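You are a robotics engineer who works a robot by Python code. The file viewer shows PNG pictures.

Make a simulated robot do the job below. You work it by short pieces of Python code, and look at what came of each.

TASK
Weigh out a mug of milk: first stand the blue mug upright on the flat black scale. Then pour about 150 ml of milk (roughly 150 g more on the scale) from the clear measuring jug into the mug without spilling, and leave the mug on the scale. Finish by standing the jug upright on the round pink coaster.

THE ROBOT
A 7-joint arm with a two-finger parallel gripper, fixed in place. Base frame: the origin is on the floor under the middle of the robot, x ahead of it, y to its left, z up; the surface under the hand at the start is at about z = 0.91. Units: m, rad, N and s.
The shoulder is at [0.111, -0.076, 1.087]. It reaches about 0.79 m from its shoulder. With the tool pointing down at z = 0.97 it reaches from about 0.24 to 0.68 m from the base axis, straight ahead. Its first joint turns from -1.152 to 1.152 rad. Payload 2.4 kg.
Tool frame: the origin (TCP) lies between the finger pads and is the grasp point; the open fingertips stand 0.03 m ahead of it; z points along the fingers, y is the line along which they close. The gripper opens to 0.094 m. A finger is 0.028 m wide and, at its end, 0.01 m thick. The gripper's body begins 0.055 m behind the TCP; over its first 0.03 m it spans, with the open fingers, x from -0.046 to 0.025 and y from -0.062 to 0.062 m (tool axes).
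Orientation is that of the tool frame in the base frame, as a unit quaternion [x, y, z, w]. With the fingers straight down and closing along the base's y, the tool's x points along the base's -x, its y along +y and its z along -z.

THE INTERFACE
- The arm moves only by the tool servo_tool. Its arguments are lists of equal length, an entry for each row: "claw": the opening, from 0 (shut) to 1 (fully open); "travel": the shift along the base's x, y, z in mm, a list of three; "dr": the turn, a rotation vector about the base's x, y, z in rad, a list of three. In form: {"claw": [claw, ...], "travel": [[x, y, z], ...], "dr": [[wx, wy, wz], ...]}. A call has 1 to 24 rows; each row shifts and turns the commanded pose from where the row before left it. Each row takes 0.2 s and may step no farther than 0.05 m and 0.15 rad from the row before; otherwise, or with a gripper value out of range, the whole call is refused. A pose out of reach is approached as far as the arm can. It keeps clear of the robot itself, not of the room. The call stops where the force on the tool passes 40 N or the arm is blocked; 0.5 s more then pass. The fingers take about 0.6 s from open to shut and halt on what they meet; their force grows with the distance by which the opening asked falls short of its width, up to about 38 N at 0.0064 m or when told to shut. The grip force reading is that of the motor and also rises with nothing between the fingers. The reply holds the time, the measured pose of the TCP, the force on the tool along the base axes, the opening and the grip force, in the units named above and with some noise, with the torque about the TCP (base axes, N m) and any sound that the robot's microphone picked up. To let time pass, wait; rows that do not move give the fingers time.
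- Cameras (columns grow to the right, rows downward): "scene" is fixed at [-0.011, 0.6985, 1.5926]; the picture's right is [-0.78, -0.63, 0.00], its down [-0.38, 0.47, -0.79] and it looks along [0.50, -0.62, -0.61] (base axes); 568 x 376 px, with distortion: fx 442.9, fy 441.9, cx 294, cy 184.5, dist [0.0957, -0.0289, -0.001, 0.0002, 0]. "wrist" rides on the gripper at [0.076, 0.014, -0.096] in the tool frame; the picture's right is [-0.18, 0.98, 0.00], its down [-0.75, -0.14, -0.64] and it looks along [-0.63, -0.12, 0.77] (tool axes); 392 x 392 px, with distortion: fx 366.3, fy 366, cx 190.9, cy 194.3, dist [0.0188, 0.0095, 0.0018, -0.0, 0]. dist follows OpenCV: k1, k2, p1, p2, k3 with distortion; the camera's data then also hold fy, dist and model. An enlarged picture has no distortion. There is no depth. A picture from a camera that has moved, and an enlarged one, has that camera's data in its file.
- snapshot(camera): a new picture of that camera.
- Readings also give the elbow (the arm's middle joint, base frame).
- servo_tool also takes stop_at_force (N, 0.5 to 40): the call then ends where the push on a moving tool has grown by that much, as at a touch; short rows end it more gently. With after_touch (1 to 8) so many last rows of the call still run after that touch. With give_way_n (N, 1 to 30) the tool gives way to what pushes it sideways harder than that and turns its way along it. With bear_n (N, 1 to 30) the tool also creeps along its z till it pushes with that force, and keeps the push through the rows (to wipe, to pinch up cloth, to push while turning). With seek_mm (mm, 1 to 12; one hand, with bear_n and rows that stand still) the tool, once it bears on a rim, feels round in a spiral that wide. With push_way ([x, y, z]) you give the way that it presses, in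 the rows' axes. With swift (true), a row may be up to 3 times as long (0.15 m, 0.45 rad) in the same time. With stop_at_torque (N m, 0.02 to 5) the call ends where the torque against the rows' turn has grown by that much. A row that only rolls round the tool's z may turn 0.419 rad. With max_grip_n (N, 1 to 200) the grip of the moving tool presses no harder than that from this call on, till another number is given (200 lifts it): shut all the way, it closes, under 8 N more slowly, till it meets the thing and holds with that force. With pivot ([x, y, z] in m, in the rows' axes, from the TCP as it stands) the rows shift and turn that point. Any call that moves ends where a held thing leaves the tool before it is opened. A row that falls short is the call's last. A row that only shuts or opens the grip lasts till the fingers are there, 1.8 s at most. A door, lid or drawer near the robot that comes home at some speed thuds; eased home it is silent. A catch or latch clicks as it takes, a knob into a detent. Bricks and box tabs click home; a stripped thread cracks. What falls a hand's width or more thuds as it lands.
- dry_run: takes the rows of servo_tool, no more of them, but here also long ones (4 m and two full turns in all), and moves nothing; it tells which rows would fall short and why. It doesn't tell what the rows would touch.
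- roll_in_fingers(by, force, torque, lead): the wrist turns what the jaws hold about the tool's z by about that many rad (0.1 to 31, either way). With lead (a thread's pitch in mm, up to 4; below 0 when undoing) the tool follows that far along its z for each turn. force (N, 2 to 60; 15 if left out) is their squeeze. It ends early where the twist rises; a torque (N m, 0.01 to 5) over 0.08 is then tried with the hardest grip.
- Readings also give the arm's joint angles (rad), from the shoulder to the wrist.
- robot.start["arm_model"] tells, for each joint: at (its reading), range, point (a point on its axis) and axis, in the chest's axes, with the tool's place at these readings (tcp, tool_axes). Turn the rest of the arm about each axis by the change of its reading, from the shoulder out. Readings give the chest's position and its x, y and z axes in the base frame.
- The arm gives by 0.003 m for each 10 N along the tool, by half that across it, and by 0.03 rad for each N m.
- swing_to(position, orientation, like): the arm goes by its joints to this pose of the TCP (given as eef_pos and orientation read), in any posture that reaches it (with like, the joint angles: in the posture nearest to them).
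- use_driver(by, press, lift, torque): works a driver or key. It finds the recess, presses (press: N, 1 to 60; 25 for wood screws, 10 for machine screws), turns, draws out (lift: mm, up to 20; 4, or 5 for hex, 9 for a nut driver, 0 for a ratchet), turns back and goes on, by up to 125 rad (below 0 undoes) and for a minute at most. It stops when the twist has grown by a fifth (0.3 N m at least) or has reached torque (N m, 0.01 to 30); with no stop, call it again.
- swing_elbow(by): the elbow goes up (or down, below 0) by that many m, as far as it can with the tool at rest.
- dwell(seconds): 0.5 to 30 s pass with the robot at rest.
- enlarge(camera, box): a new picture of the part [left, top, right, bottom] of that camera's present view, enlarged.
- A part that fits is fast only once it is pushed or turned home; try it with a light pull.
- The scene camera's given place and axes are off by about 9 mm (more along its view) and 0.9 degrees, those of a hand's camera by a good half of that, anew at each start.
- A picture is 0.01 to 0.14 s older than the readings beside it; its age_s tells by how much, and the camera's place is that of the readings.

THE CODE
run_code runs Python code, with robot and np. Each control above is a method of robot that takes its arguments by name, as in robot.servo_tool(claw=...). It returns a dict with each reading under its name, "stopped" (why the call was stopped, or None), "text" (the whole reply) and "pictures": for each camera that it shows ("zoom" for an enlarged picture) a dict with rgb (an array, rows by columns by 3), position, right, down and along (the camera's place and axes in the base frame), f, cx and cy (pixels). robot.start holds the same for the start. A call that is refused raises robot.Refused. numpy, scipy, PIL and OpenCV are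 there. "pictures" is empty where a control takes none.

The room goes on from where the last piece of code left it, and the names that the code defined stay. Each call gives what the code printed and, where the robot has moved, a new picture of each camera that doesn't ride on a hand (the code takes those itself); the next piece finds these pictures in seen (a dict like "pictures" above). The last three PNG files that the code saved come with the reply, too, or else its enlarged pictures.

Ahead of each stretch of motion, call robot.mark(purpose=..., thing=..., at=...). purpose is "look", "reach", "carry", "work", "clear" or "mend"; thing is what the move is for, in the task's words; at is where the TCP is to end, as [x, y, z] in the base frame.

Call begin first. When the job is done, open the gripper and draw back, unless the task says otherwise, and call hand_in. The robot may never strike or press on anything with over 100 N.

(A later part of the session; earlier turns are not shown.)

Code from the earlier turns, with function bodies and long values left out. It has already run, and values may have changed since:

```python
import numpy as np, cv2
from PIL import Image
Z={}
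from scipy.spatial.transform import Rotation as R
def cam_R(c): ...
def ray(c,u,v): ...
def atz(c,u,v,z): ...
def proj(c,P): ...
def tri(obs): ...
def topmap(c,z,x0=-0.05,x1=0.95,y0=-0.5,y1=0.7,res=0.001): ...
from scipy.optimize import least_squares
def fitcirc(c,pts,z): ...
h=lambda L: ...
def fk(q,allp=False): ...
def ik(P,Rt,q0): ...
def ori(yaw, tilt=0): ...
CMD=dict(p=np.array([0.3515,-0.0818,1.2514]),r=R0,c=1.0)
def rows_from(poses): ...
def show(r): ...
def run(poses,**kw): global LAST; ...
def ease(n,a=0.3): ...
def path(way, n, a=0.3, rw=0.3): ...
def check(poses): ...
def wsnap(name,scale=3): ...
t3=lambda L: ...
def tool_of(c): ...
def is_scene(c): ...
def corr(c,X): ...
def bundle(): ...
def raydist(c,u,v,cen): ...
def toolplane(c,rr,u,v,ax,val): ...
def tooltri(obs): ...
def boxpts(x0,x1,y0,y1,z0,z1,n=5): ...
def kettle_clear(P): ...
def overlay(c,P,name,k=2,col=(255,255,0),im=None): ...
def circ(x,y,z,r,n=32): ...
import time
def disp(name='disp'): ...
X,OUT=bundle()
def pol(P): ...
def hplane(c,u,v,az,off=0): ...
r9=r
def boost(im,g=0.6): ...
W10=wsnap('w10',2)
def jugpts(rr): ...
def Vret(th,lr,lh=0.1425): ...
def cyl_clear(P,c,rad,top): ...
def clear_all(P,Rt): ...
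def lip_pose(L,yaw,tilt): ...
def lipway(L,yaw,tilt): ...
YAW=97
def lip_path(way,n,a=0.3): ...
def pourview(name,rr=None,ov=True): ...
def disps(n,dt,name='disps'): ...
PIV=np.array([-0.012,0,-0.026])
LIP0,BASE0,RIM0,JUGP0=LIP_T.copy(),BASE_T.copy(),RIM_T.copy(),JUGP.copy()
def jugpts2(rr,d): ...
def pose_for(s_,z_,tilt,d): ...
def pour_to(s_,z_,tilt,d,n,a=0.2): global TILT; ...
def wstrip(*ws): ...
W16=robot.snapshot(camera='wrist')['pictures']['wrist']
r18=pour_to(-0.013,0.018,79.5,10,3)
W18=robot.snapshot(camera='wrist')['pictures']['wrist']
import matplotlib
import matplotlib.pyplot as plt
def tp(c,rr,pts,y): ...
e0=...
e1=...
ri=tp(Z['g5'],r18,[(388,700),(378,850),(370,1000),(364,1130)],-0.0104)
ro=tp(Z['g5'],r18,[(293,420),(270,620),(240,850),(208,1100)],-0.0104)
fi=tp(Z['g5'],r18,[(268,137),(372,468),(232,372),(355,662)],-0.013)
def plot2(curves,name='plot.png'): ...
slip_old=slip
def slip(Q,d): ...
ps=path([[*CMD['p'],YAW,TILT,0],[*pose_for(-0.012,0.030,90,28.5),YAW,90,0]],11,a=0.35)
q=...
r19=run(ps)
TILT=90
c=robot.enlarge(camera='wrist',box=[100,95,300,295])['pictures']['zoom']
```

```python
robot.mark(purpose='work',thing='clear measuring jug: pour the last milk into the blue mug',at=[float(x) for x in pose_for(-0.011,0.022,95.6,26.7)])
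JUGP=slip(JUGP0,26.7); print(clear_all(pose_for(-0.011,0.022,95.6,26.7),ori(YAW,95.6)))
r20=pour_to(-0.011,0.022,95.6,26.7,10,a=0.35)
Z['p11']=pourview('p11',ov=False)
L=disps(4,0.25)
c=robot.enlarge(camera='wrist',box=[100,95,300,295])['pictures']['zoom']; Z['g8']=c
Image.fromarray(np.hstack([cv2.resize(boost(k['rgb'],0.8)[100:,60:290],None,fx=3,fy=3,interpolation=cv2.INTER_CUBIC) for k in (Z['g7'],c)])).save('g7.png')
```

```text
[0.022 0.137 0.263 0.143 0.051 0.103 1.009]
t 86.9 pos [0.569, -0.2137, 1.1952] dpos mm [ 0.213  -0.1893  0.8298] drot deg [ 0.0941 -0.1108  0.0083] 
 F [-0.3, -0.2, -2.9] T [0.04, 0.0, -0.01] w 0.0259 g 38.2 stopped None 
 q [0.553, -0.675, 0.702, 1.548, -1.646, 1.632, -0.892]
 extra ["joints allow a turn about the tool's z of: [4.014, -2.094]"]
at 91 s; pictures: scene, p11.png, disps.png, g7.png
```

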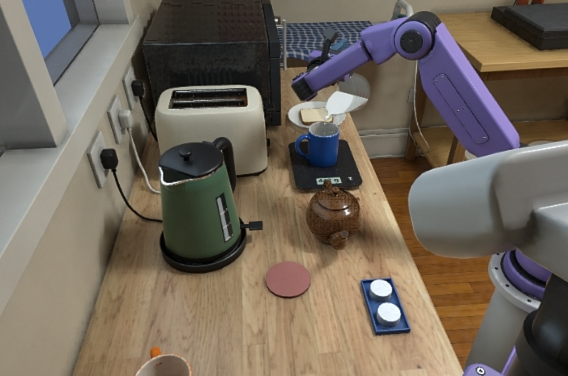

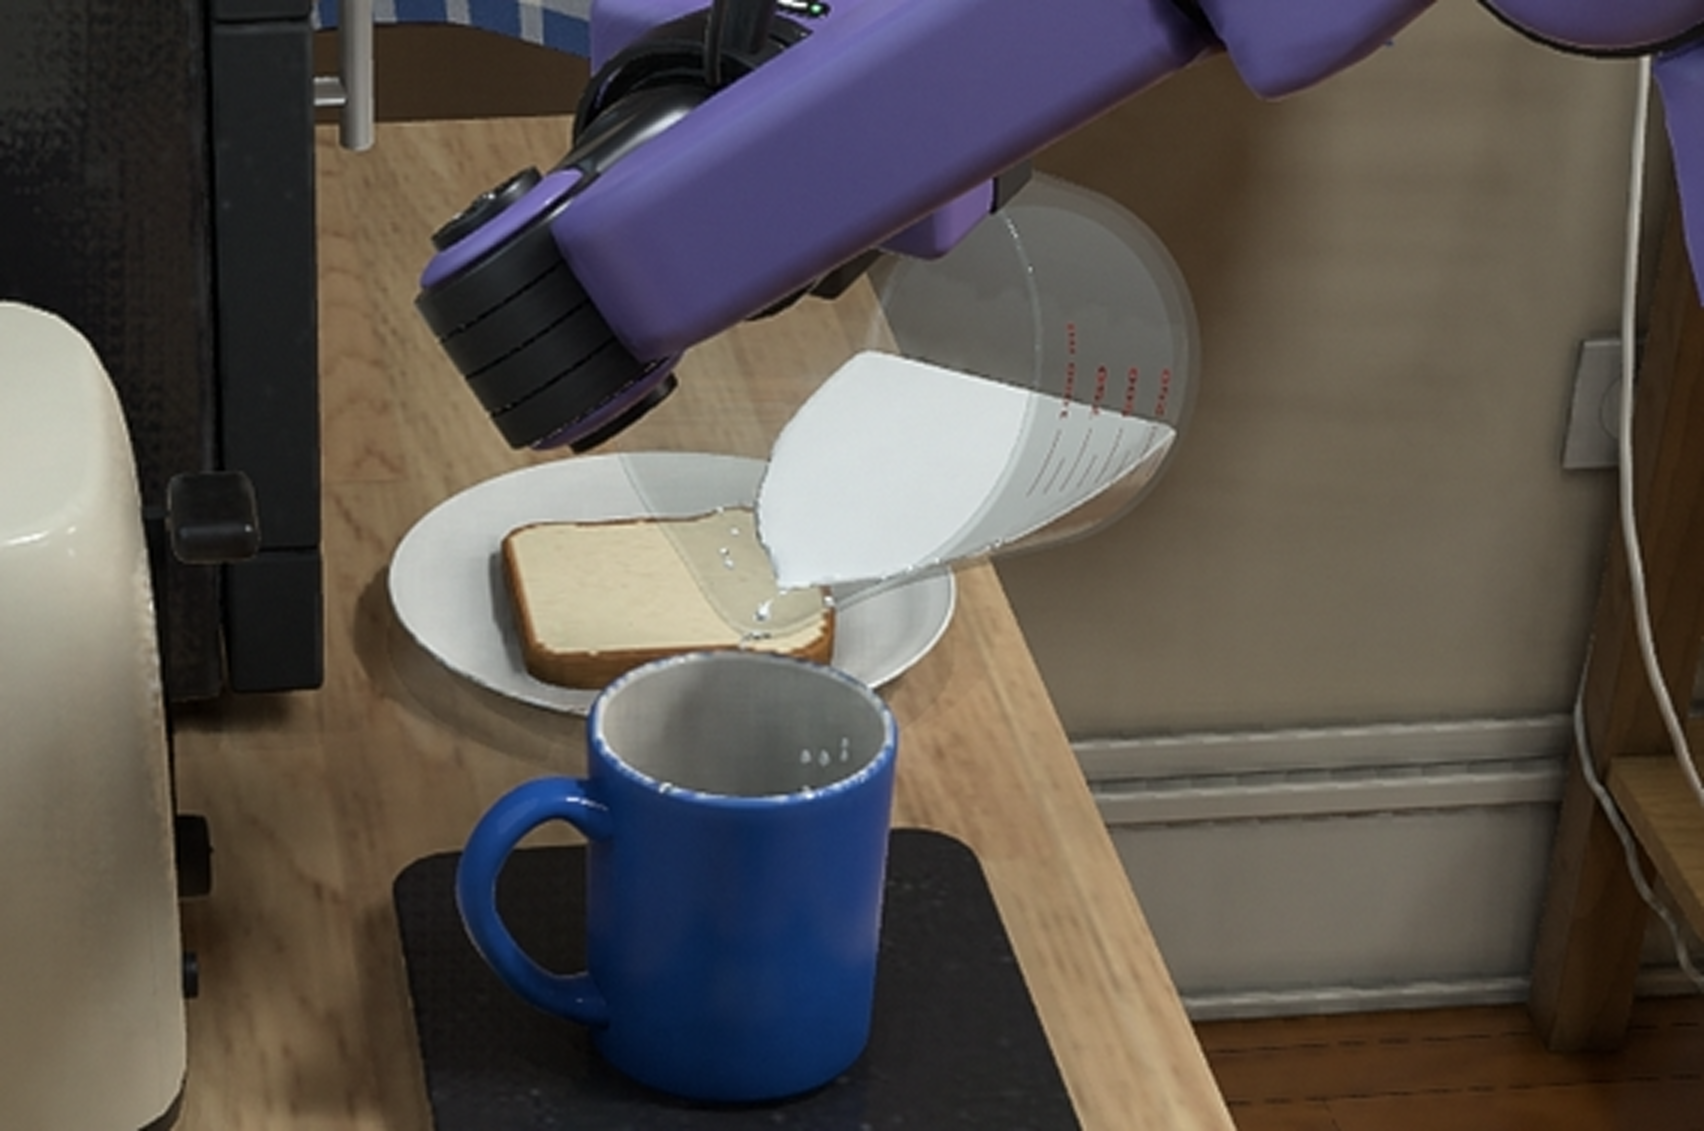

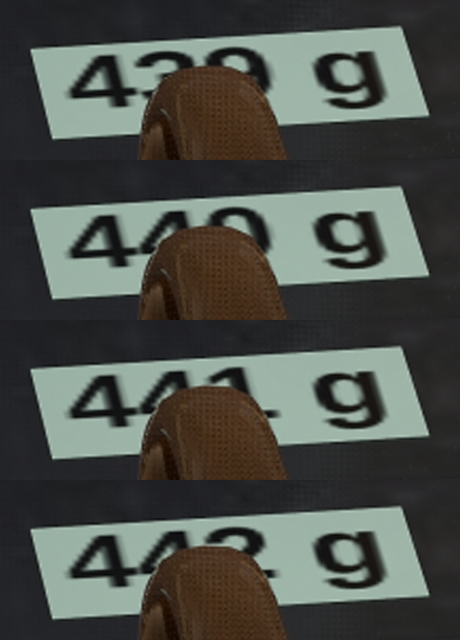

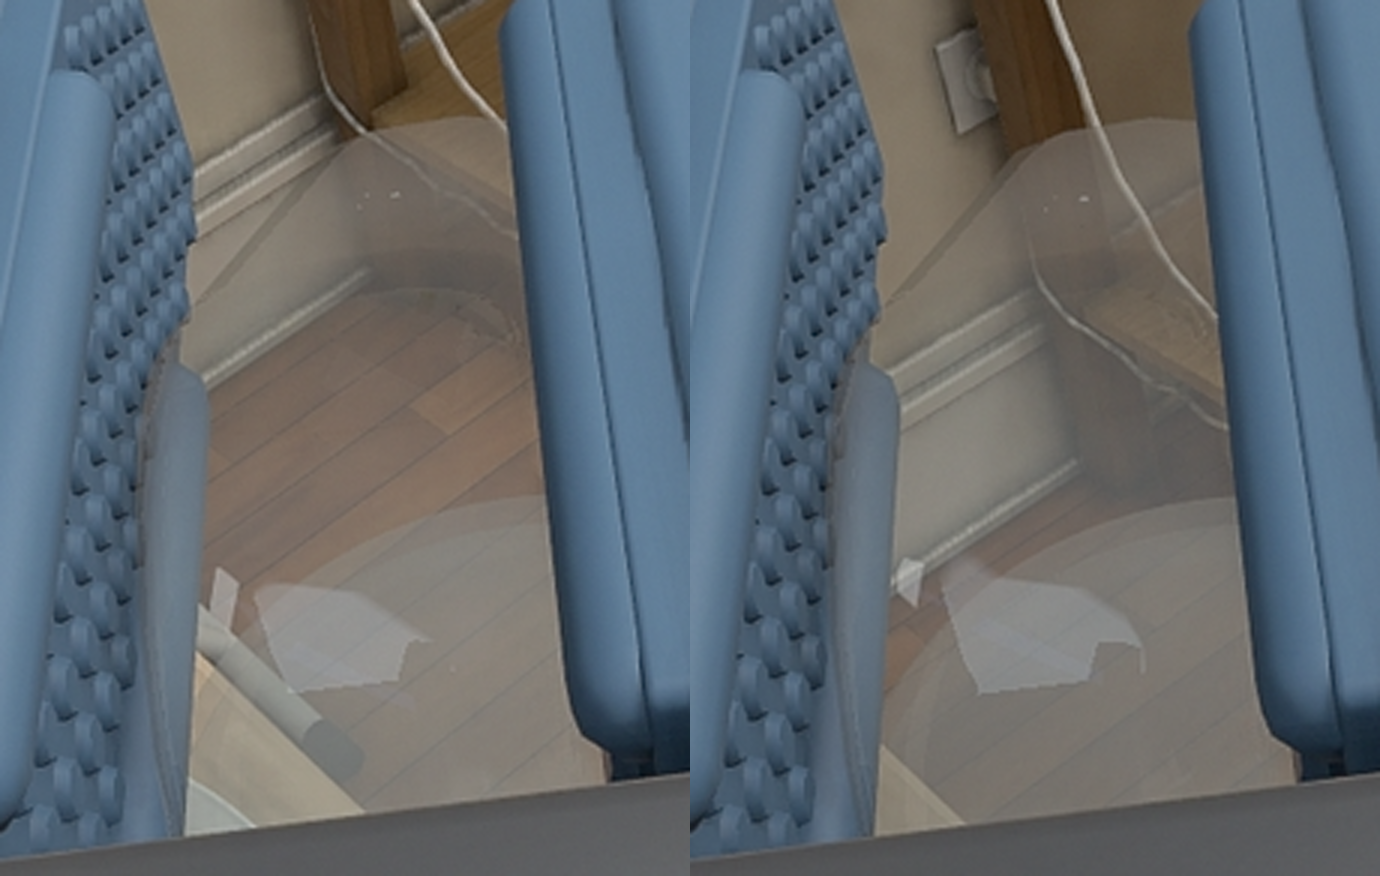

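```python
L0=disps(1,0,'d0')
r21=pour_to(-0.011,0.022,96.15,26.7,2)
Z['p12']=pourview('p12',ov=False)
L=disps(3,0.2)
Image.fromarray(np.vstack(L0+L)).save('disps.png')
```

```text
t 94.0 pos [0.5687, -0.2122, 1.1969] dpos mm [ 0.09   -0.1308  1.6911] drot deg [ 0.1765  0.0364 -0.1129] 
 F [-0.3, 0.8, -3.1] T [0.06, 0.04, 0.01] w 0.0259 g 38.0 stopped None 
 q [0.552, -0.675, 0.703, 1.55, -1.651, 1.639, -0.89]
 extra ["joints allow a turn about the tool's z of: [4.014, -2.094]"]
at 96 s; pictures: scene, d0.png, p12.png, disps.png
```

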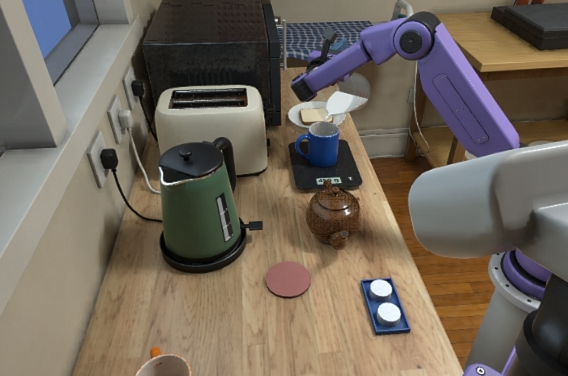

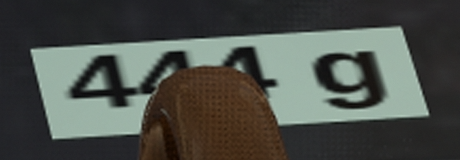

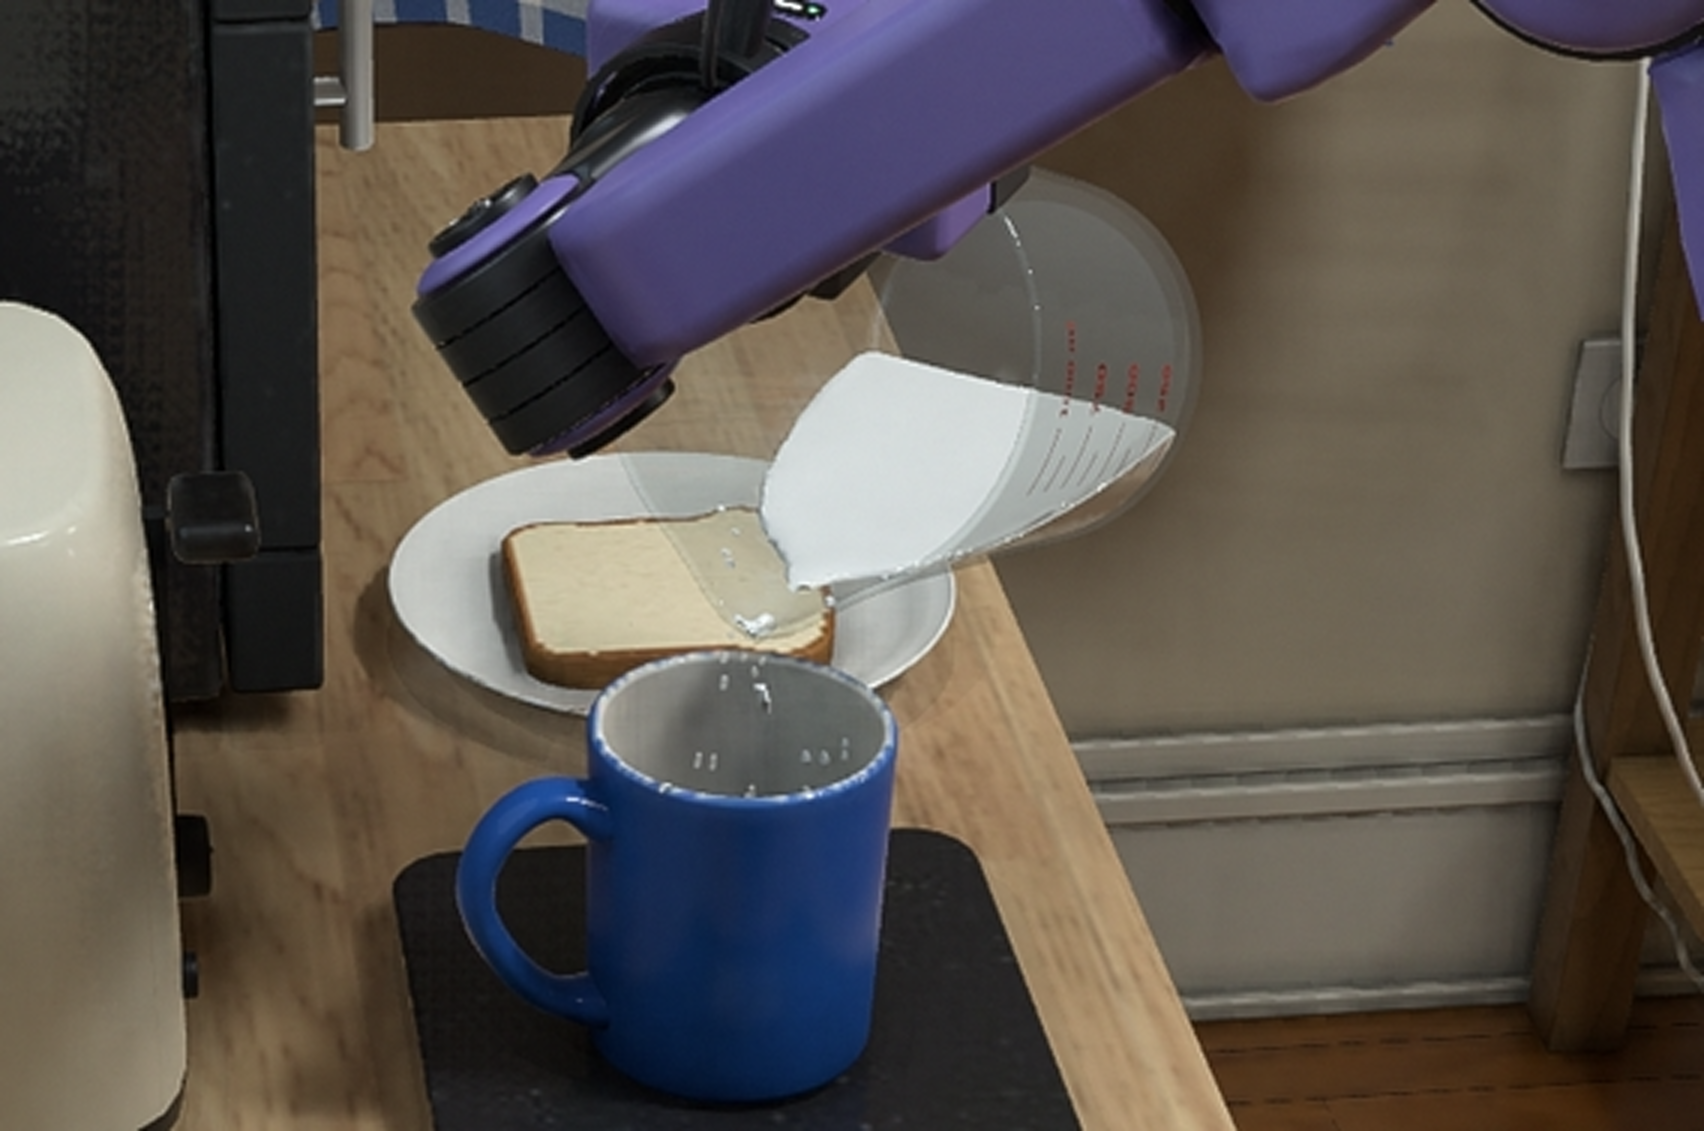

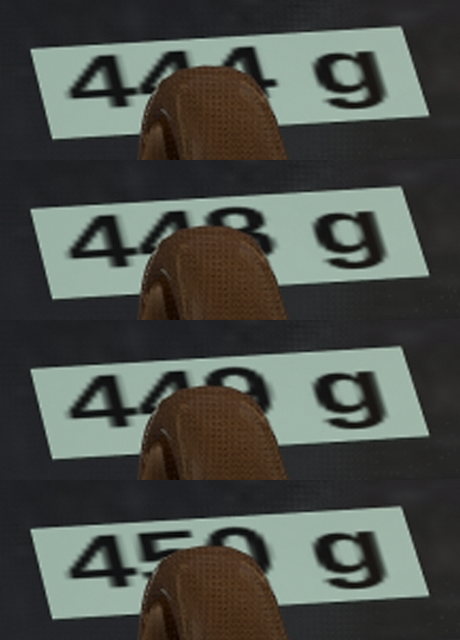

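```python
def worst(ps,ds):
    global JUGP
    o=[]
    for d in ds:
        JUGP=slip(JUGP0,d); o.append(np.array([clear_all(P,Rt) for P,Rt,c in ps]).min(0))
    return np.array(o)
way=[[*CMD['p'],YAW,TILT,0],[*pose_for(-0.008,0.034,84,26.7),YAW,84,0],[*pose_for(-0.004,0.075,70,26.7),YAW,70,0],[*pose_for(0.004,0.135,56,26.7),YAW,56,0],[0.563,-0.245,1.213,YAW+2,45,0]]
print(np.array(way))
ps=path(way,20,a=0.15)
print(worst(ps,(26.7,))); print(worst(ps[9:],(26.7,15,5,-5)))
rw=rows_from(ps); dr_=robot.dry_run(**rw)['text']; print(dr_)
if 'every row is in reach' in dr_ and worst(ps,(26.7,)).min()>0.015:
    robot.mark(purpose='work',thing='clear measuring jug: tilt it back to end the pour',at=[0.563,-0.245,1.213])
    r22=run(ps); TILT=45
    time.sleep(0.4)
    c=robot.enlarge(camera='scene',box=[275,20,395,195])['pictures']['zoom']; Z['p13']=c
    im=overlay(c,jugpts2(r22,26.7),None,k=3); _=overlay(c,jugpts2(r22,5),'p13',k=3,col=(255,0,0),im=im)
    W22=robot.snapshot(camera='wrist')['pictures']['wrist']; wstrip(W10,W16,W18,W22)
    L=disps(1,0)
```

```text
[[ 0.5686 -0.2121  1.1952 97.     96.15    0.    ]
 [ 0.5719 -0.2389  1.1856 97.     84.      0.    ]
 [ 0.5748 -0.2627  1.1945 97.     70.      0.    ]
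 [ 0.5762 -0.274   1.2166 97.     56.      0.    ]
 [ 0.563  -0.245   1.213  99.     45.      0.    ]]
[[0.021 0.136 0.262 0.143 0.051 0.103 0.993]]
[[0.03  0.198 0.348 0.221 0.089 0.103 1.005]
 [0.025 0.205 0.346 0.221 0.097 0.102 1.008]
 [0.039 0.201 0.348 0.221 0.096 0.101 1.016]
 [0.04  0.205 0.354 0.221 0.097 0.101 1.03 ]]
every row is in reach
t 103.3 pos [0.5634, -0.2434, 1.215] dpos mm [0.4 1.6 2. ] drot deg [-0.1928 -0.1208 -0.3538] 
 F [0.1, -0.1, -3.4] T [-0.17, -0.02, -0.03] w 0.0259 g 38.3 stopped None 
 q [0.559, -0.48, 0.485, 1.223, -0.796, 1.311, -1.632]
 extra ["joints allow a turn about the tool's z of: [4.712, -1.222]"]
at 103 s; pictures: scene, p13.png, wstrip.png, disps.png
```

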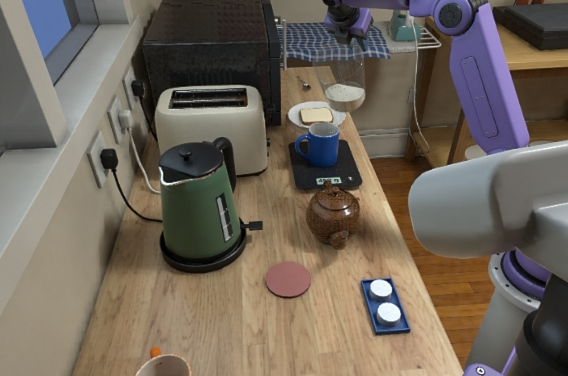

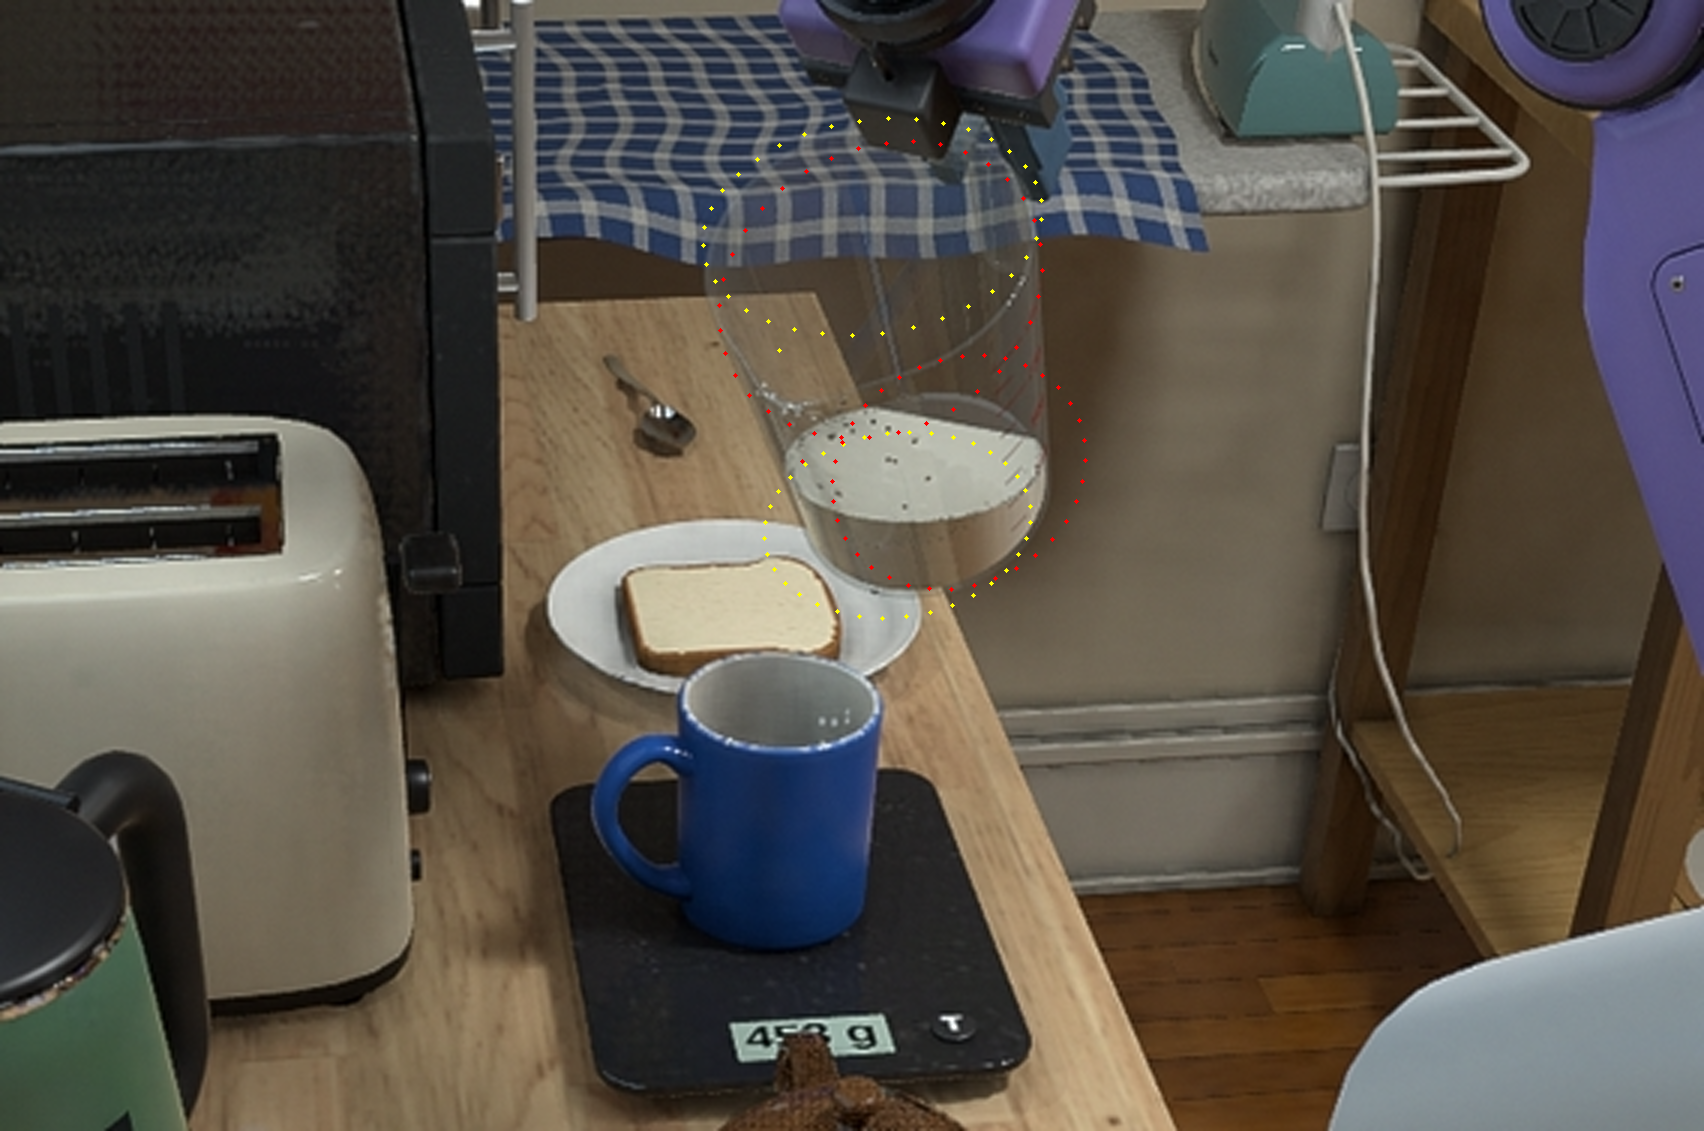

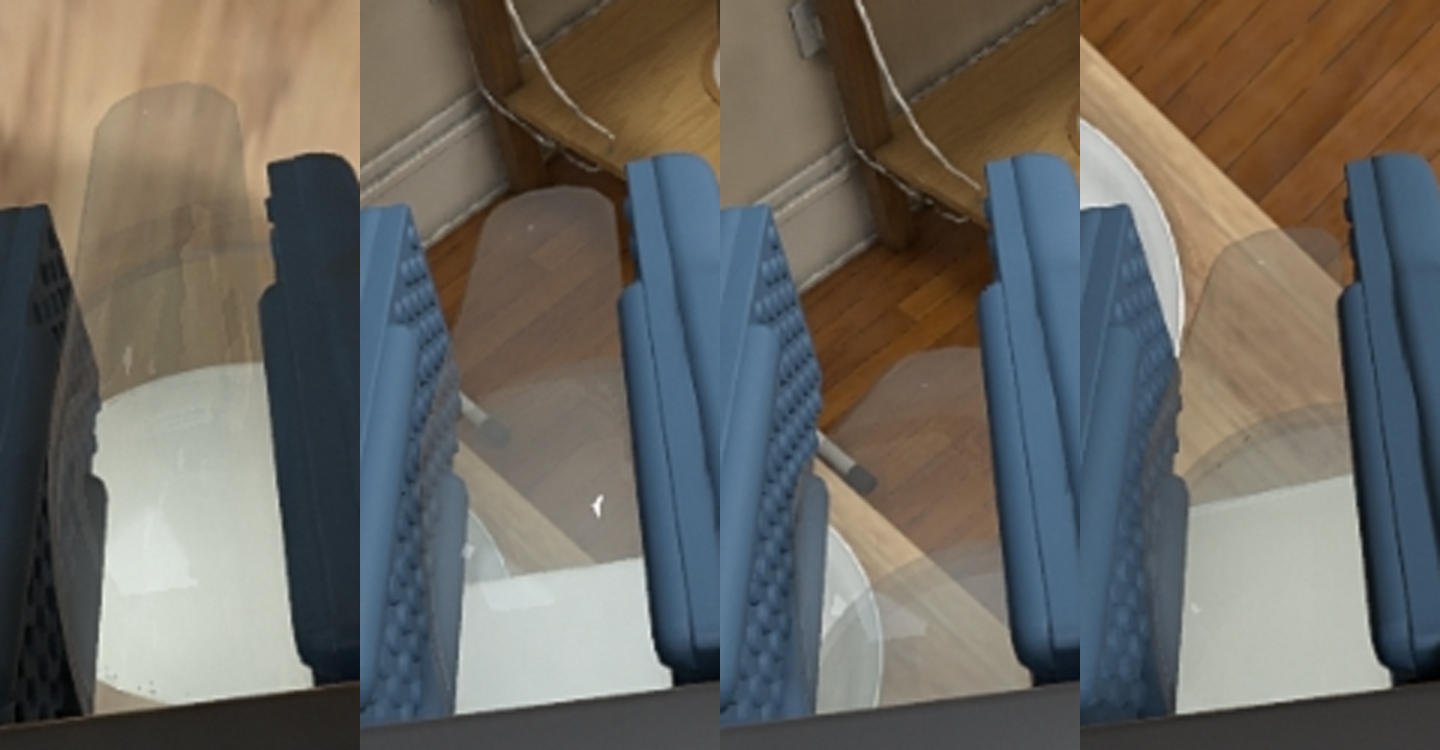

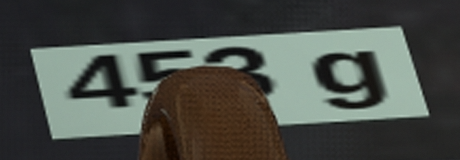

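```python
CO=np.array([0.3736,0.2467]); FY=138
fv=np.array([np.cos(np.radians(FY)),np.sin(np.radians(FY))])
TP=CO-0.090*fv; print(TP)
way=[[*CMD['p'],YAW+2,45,0],[0.505,-0.10,1.212,112,27,0],[0.455,0.06,1.20,127,10,0],[TP[0],TP[1]-0.012,1.155,137,1,0],[*TP,1.095,FY,0,0]]
ps=path(way,24,a=0.25)
print(worst(ps,(13,0))); print(worst(ps[8:],(-10,-25)))
check(ps)
if worst(ps,(13,0)).min()>0.02:
    robot.mark(purpose='carry',thing='clear measuring jug',at=[float(TP[0]),float(TP[1]),1.018])
    r23=run(ps); TILT=0
    time.sleep(0.4)
    c=robot.enlarge(camera='scene',box=[230,150,360,310])['pictures']['zoom']; Z['c1']=c
    im=overlay(c,jugpts2(r23,0),None,k=3); _=overlay(c,jugpts2(r23,-10),'c1',k=3,col=(255,0,0),im=im)
    W23=wsnap('w23',2); wstrip(W10,W22,W23)
```

```text
[0.4405 0.1865]
[[0.022 0.047 0.042 0.054 0.071 0.118 0.999]
 [0.019 0.031 0.035 0.054 0.073 0.115 0.99 ]]
[[0.052 0.021 0.033 0.054 0.073 0.213 0.97 ]
 [0.028 0.001 0.036 0.05  0.072 0.189 0.948]]
n 24 max step mm 29.078485793498 max rad 0.06616146468851497
every row is in reach
at 103 s; pictures: scene
```

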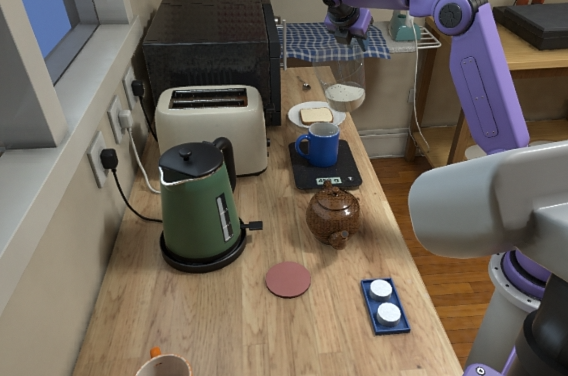

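```python
way=[[*CMD['p'],YAW+2,45,0],[0.54,-0.205,1.228,103,40,0],[0.49,-0.085,1.232,114,26,0],[0.452,0.07,1.212,128,9,0],[TP[0]-0.002,TP[1]-0.004,1.165,137,1,0],[*TP,1.10,FY,0,0]]
ps=path(way,24,a=0.25)
print(worst(ps,(13,0))); print(worst(ps[8:],(-10,-25)))
t_=robot.dry_run(**rows_from(ps))['text']; print(t_)
if worst(ps,(13,0)).min()>0.025 and 'every row is in reach' in t_:
    robot.mark(purpose='carry',thing='clear measuring jug',at=[float(TP[0]),float(TP[1]),1.018])
    r23=run(ps); TILT=0
    time.sleep(0.4)
    c=robot.enlarge(camera='scene',box=[230,150,360,310])['pictures']['zoom']; Z['c1']=c
    im=overlay(c,jugpts2(r23,0),None,k=3); _=overlay(c,jugpts2(r23,-10),'c1',k=3,col=(255,0,0),im=im)
    W23=wsnap('w23',2); wstrip(W10,W22,W23)
```

```text
[[0.026 0.054 0.042 0.054 0.082 0.118 1.004]
 [0.035 0.04  0.035 0.054 0.084 0.116 0.995]]
[[0.07  0.025 0.034 0.054 0.084 0.222 0.975]
 [0.049 0.005 0.036 0.05  0.078 0.197 0.953]]
every row is in reach
t 108.5 pos [0.4409, 0.1875, 1.1016] dpos mm [0.417  1.0218 1.6   ] drot deg [ 0.1728 -0.1891  0.0566] 
 F [-0.4, 0.3, -4.1] T [-0.17, -0.18, 0.02] w 0.026 g 38.0 stopped None 
 q [0.26, -0.88, 0.351, 1.635, 0.002, 1.154, -1.787]
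 extra ["joints allow a turn about the tool's z of: [4.887, -1.222]"]
at 109 s; pictures: scene, c1.png, w23.png, wstrip.png
```

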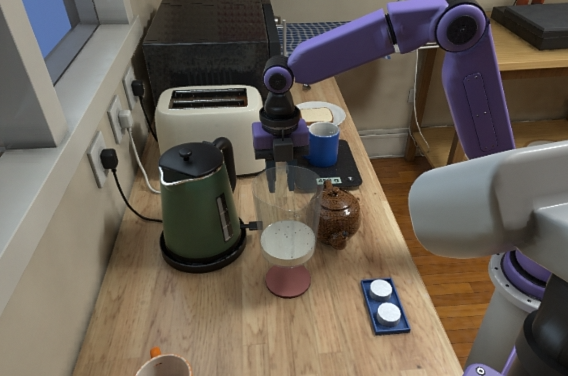

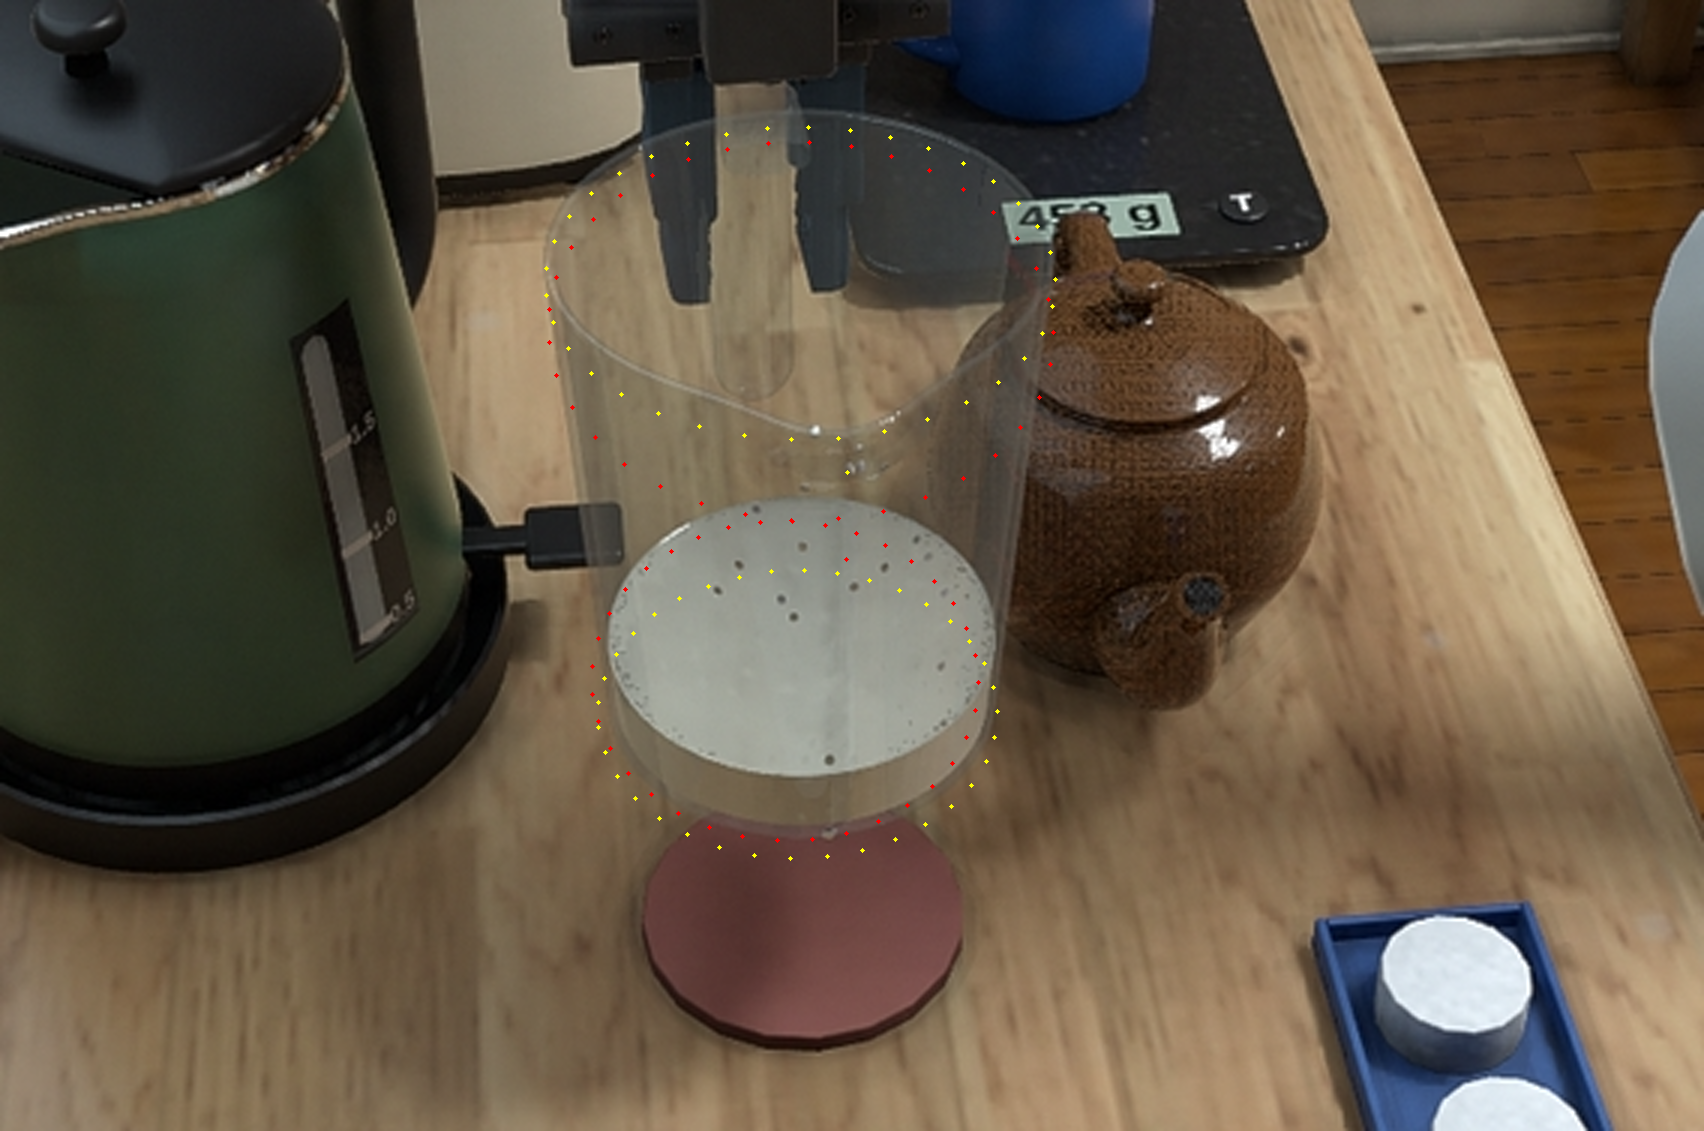

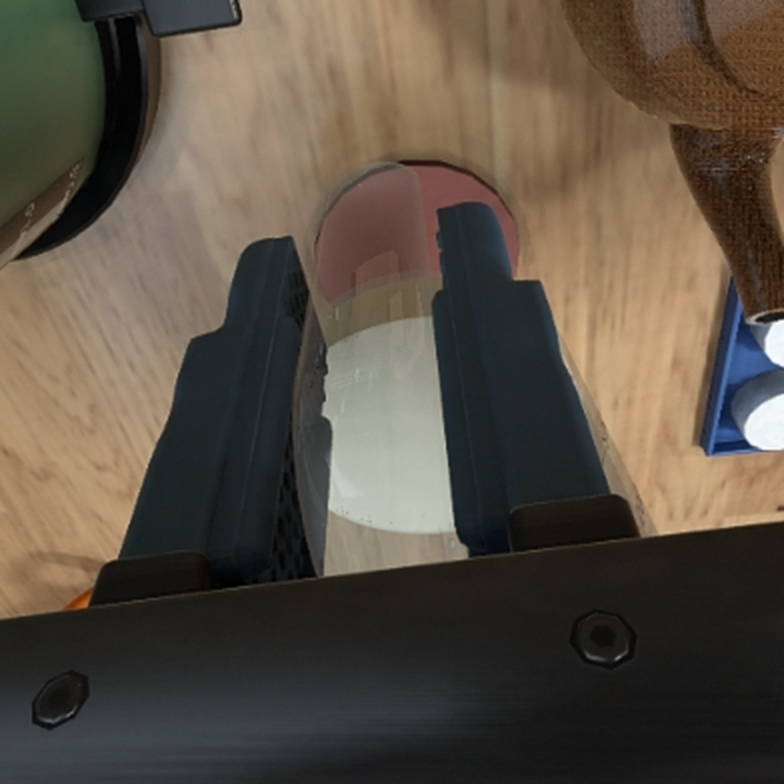

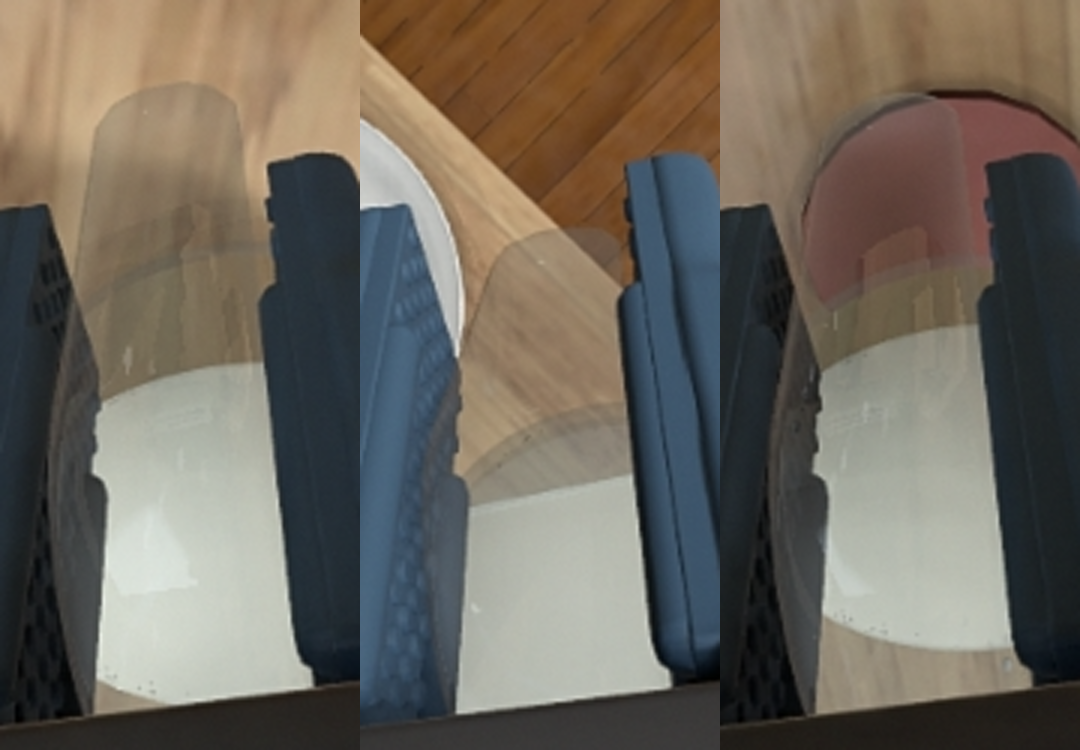

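```python
c1=Z['c1']
ms=t3([(608,635),(625,580),(680,530),(750,502),(810,498),(880,510),(950,550),(990,605),(995,655),(965,712),(900,757),(810,776),(720,763),(650,720),(615,670)])
mw=h([(328,344),(360,327),(400,318),(432,317),(332,512),(370,528),(415,534),(452,532)])
def joint(obs,x0):
    def f(x): return np.concatenate([np.linalg.norm(np.array([atz(corr(c,X),u,v,x[2])[:2] for u,v in pts])-x[:2],axis=1)-x[3] for c,pts in obs])
    s=least_squares(f,x0); return s.x,np.abs(s.fun).max()
print('milk',joint([(c1,ms),(W23,mw)],[0.373,0.247,1.02,0.05]))
rs=t3([(546,270),(560,215),(620,155),(700,120),(790,108),(880,118),(970,155),(1030,205),(1052,265),(1035,325),(580,335),(630,370)])
for z in (1.135,1.14,1.145): print('rim',z,fitcirc(corr(c1,X),rs,z))
bs=t3([(615,720),(645,775),(700,817),(790,838),(880,822),(950,780),(988,720)])
for z in (0.995,1.0): print('base',z,fitcirc(corr(c1,X),bs,z))
cs_=t3([(644,915),(655,965),(700,1012),(760,1035),(820,1038),(890,1020),(945,975),(963,915),(945,860),(665,860)])
print('coaster S',fitcirc(corr(c1,X),cs_,0.914))
cw=h([(315,255),(322,215),(350,182),(410,165),(450,169),(490,190),(515,225),(519,255)])
print('coaster W',fitcirc(corr(W23,X),cw,0.914))
Rt=R.from_quat(r23['orientation']);P=np.array(r23['eef_pos'])
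for d in (0,1,2): print(d,P+Rt.apply(slip_old(BASE0,d)),P+Rt.apply(slip_old(RIM0,d)))
```

```text
milk (array([0.3728, 0.2475, 1.0225, 0.0498]), np.float64(0.002038713193167292))
rim 1.135 (array([0.3815, 0.2379, 0.06  ]), np.float64(0.0016878126950341868))
rim 1.14 (array([0.3773, 0.243 , 0.0593]), np.float64(0.0016692403118643909))
rim 1.145 (array([0.373 , 0.248 , 0.0587]), np.float64(0.0016506679281964379))
base 0.995 (array([0.3756, 0.245 , 0.0494]), np.float64(0.0005841688313148255))
base 1.0 (array([0.3724, 0.2488, 0.049 ]), np.float64(0.0005792547924731856))
coaster S (array([0.3727, 0.2476, 0.0443]), np.float64(0.0005003224021162753))
coaster W (array([0.3753, 0.2461, 0.0448]), np.float64(0.001225595080678911))
0 [0.3755 0.2474 0.9978] [0.3753 0.2458 1.1404]
1 [0.3738 0.2489 0.9992] [0.3755 0.2457 1.1417]
2 [0.3721 0.2504 1.0006] [0.3757 0.2455 1.143 ]
at 109 s; pictures: none, as the robot has not moved
```

```python
P=CMD['p'].copy(); Q=np.array([P[0]+0.0005,P[1]-0.0005,1.024])
ps=path([[*P,FY,0,0],[*Q,FY,0,0]],7,a=0.45)
r=run(ps)
if not r['stopped']:
    r=run([(Q+[0,0,-0.0025*(i+1)],CMD['r'],0.0) for i in range(6)],stop_at_force=3.0); r24=r
c=robot.enlarge(camera='scene',box=[240,200,340,310])['pictures']['zoom']; Z['c2']=c
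im=overlay(c,circ(*CO,0.914,0.0447),'c2',k=3)
```

```text
t 110.3 pos [0.4401, 0.1855, 1.0256] dpos mm [-0.883  -0.4782  1.6   ] drot deg [ 0.1728 -0.1891  0.0566] 
 F [-0.2, 0.0, -4.1] T [-0.17, -0.17, 0.04] w 0.026 g 38.0 stopped None 
 q [0.328, -0.958, 0.48, 1.747, 0.0, 0.911, -1.775]
 extra ["joints allow a turn about the tool's z of: [4.887, -1.222]"]
t 111.6 pos [0.442, 0.1853, 1.0195] dpos mm [0. 0. 0.] drot deg [0. 0. 0.] 
 F [-0.6, -0.7, -2.4] T [-0.18, -0.18, 0.01] w 0.026 g 38.5 stopped stopped in row 4: the force on the tool changed by as much as was asked; the commanded pose now lies on the row's line, as far along as the tool got 
 q [0.328, -0.956, 0.492, 1.751, 0.0, 0.897, -1.778]
 extra ["joints allow a turn about the tool's z of: [4.887, -1.222]", "stopped in row 4: the force on the tool changed by as much as was asked; the commanded pose now lies on the row's line, as far along as the tool got"]
at 112 s; pictures: scene, c2.png
```

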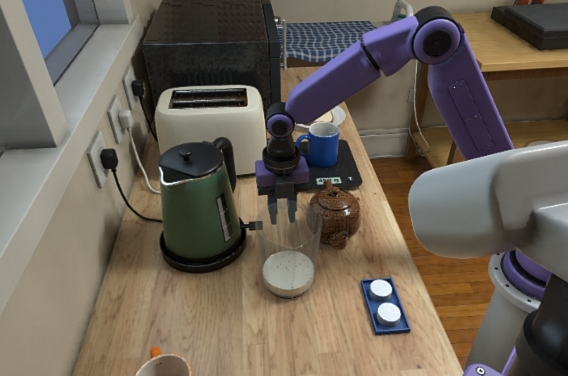

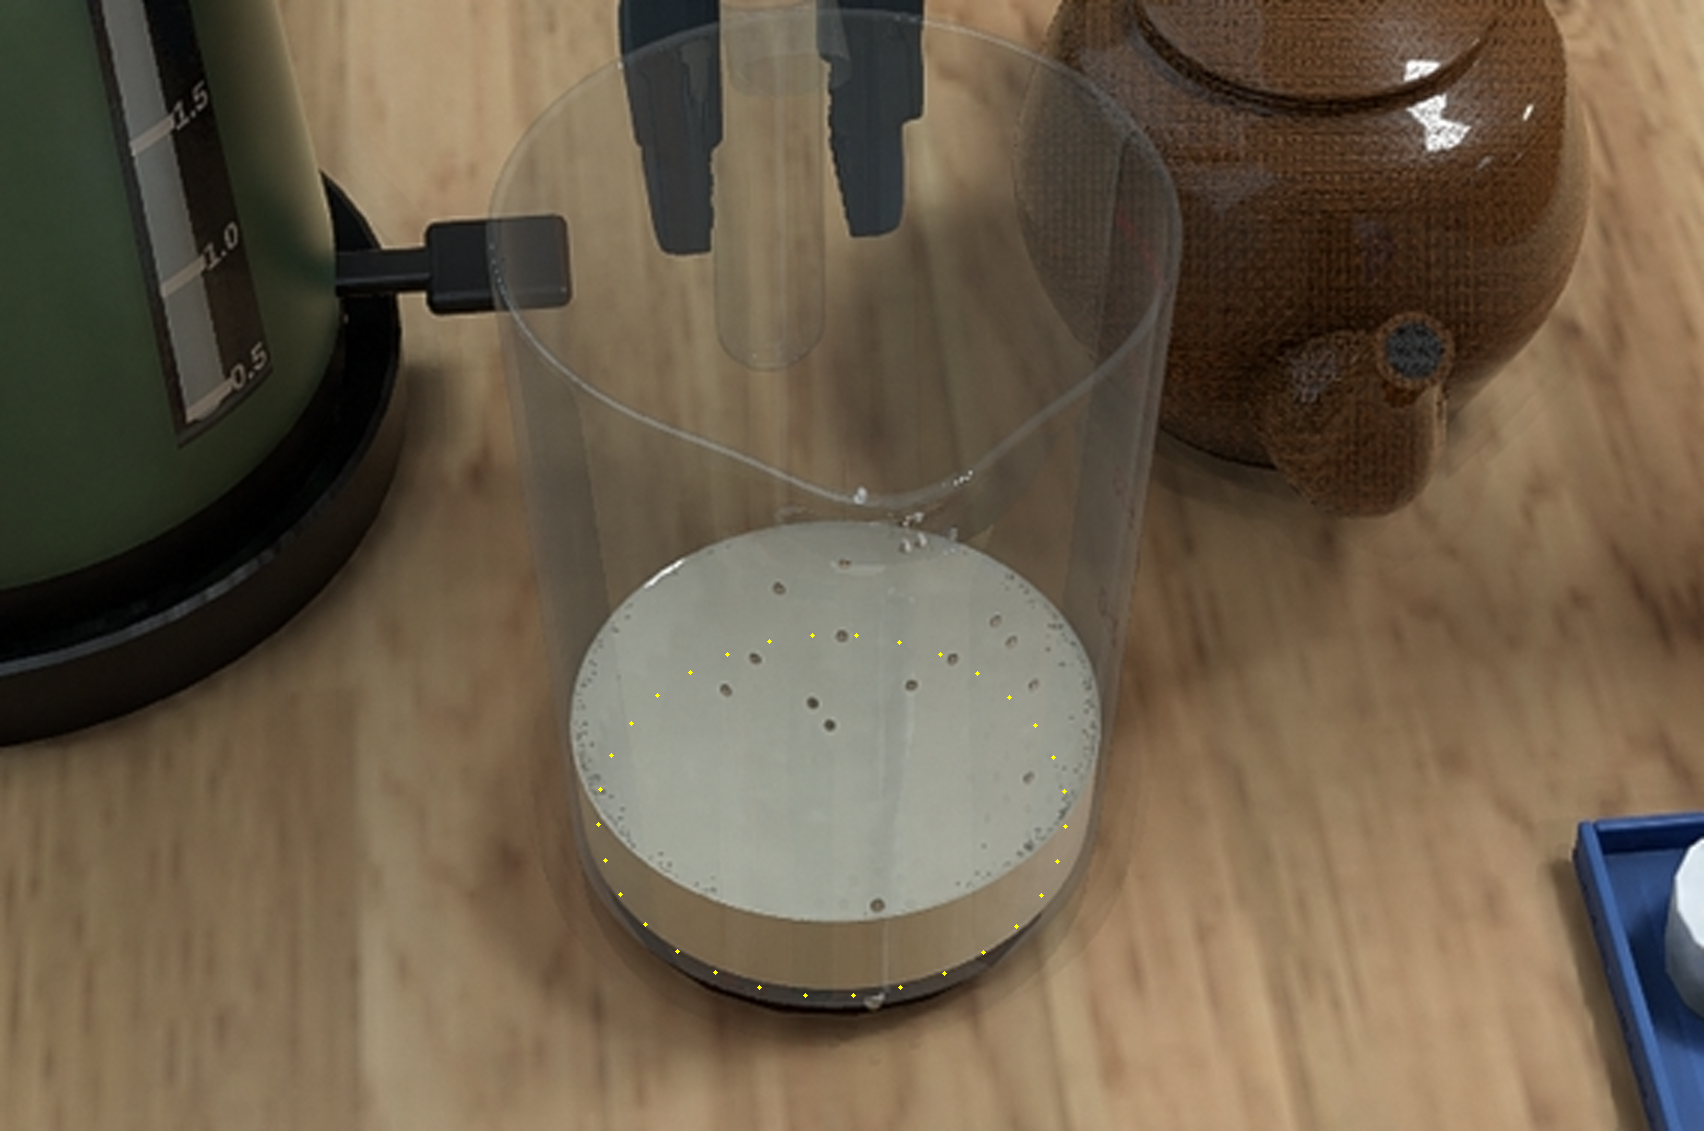

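```python
P=CMD['p'].copy(); Rk=CMD['r']
r=run([(P+[0,0,-0.001],Rk,0.0),(P+[0,0,-0.002],Rk,0.0),(P+[0,0,-0.002],Rk,0.0),(P+[0,0,-0.002],Rk,0.0)])
```

```text
t 112.5 pos [0.4419, 0.1858, 1.0192] dpos mm [-0.1  0.5  1.7] drot deg [0.148  0.066  0.0002] 
 F [0.7, -1.6, 2.6] T [-0.22, -0.07, 0.03] w 0.026 g 38.1 stopped None 
 q [0.326, -0.955, 0.494, 1.749, 0.002, 0.899, -1.778]
 extra ['mean force: [1.13, -1.35, 2.15]', "joints allow a turn about the tool's z of: [4.887, -1.222]"]
at 113 s; pictures: scene
```

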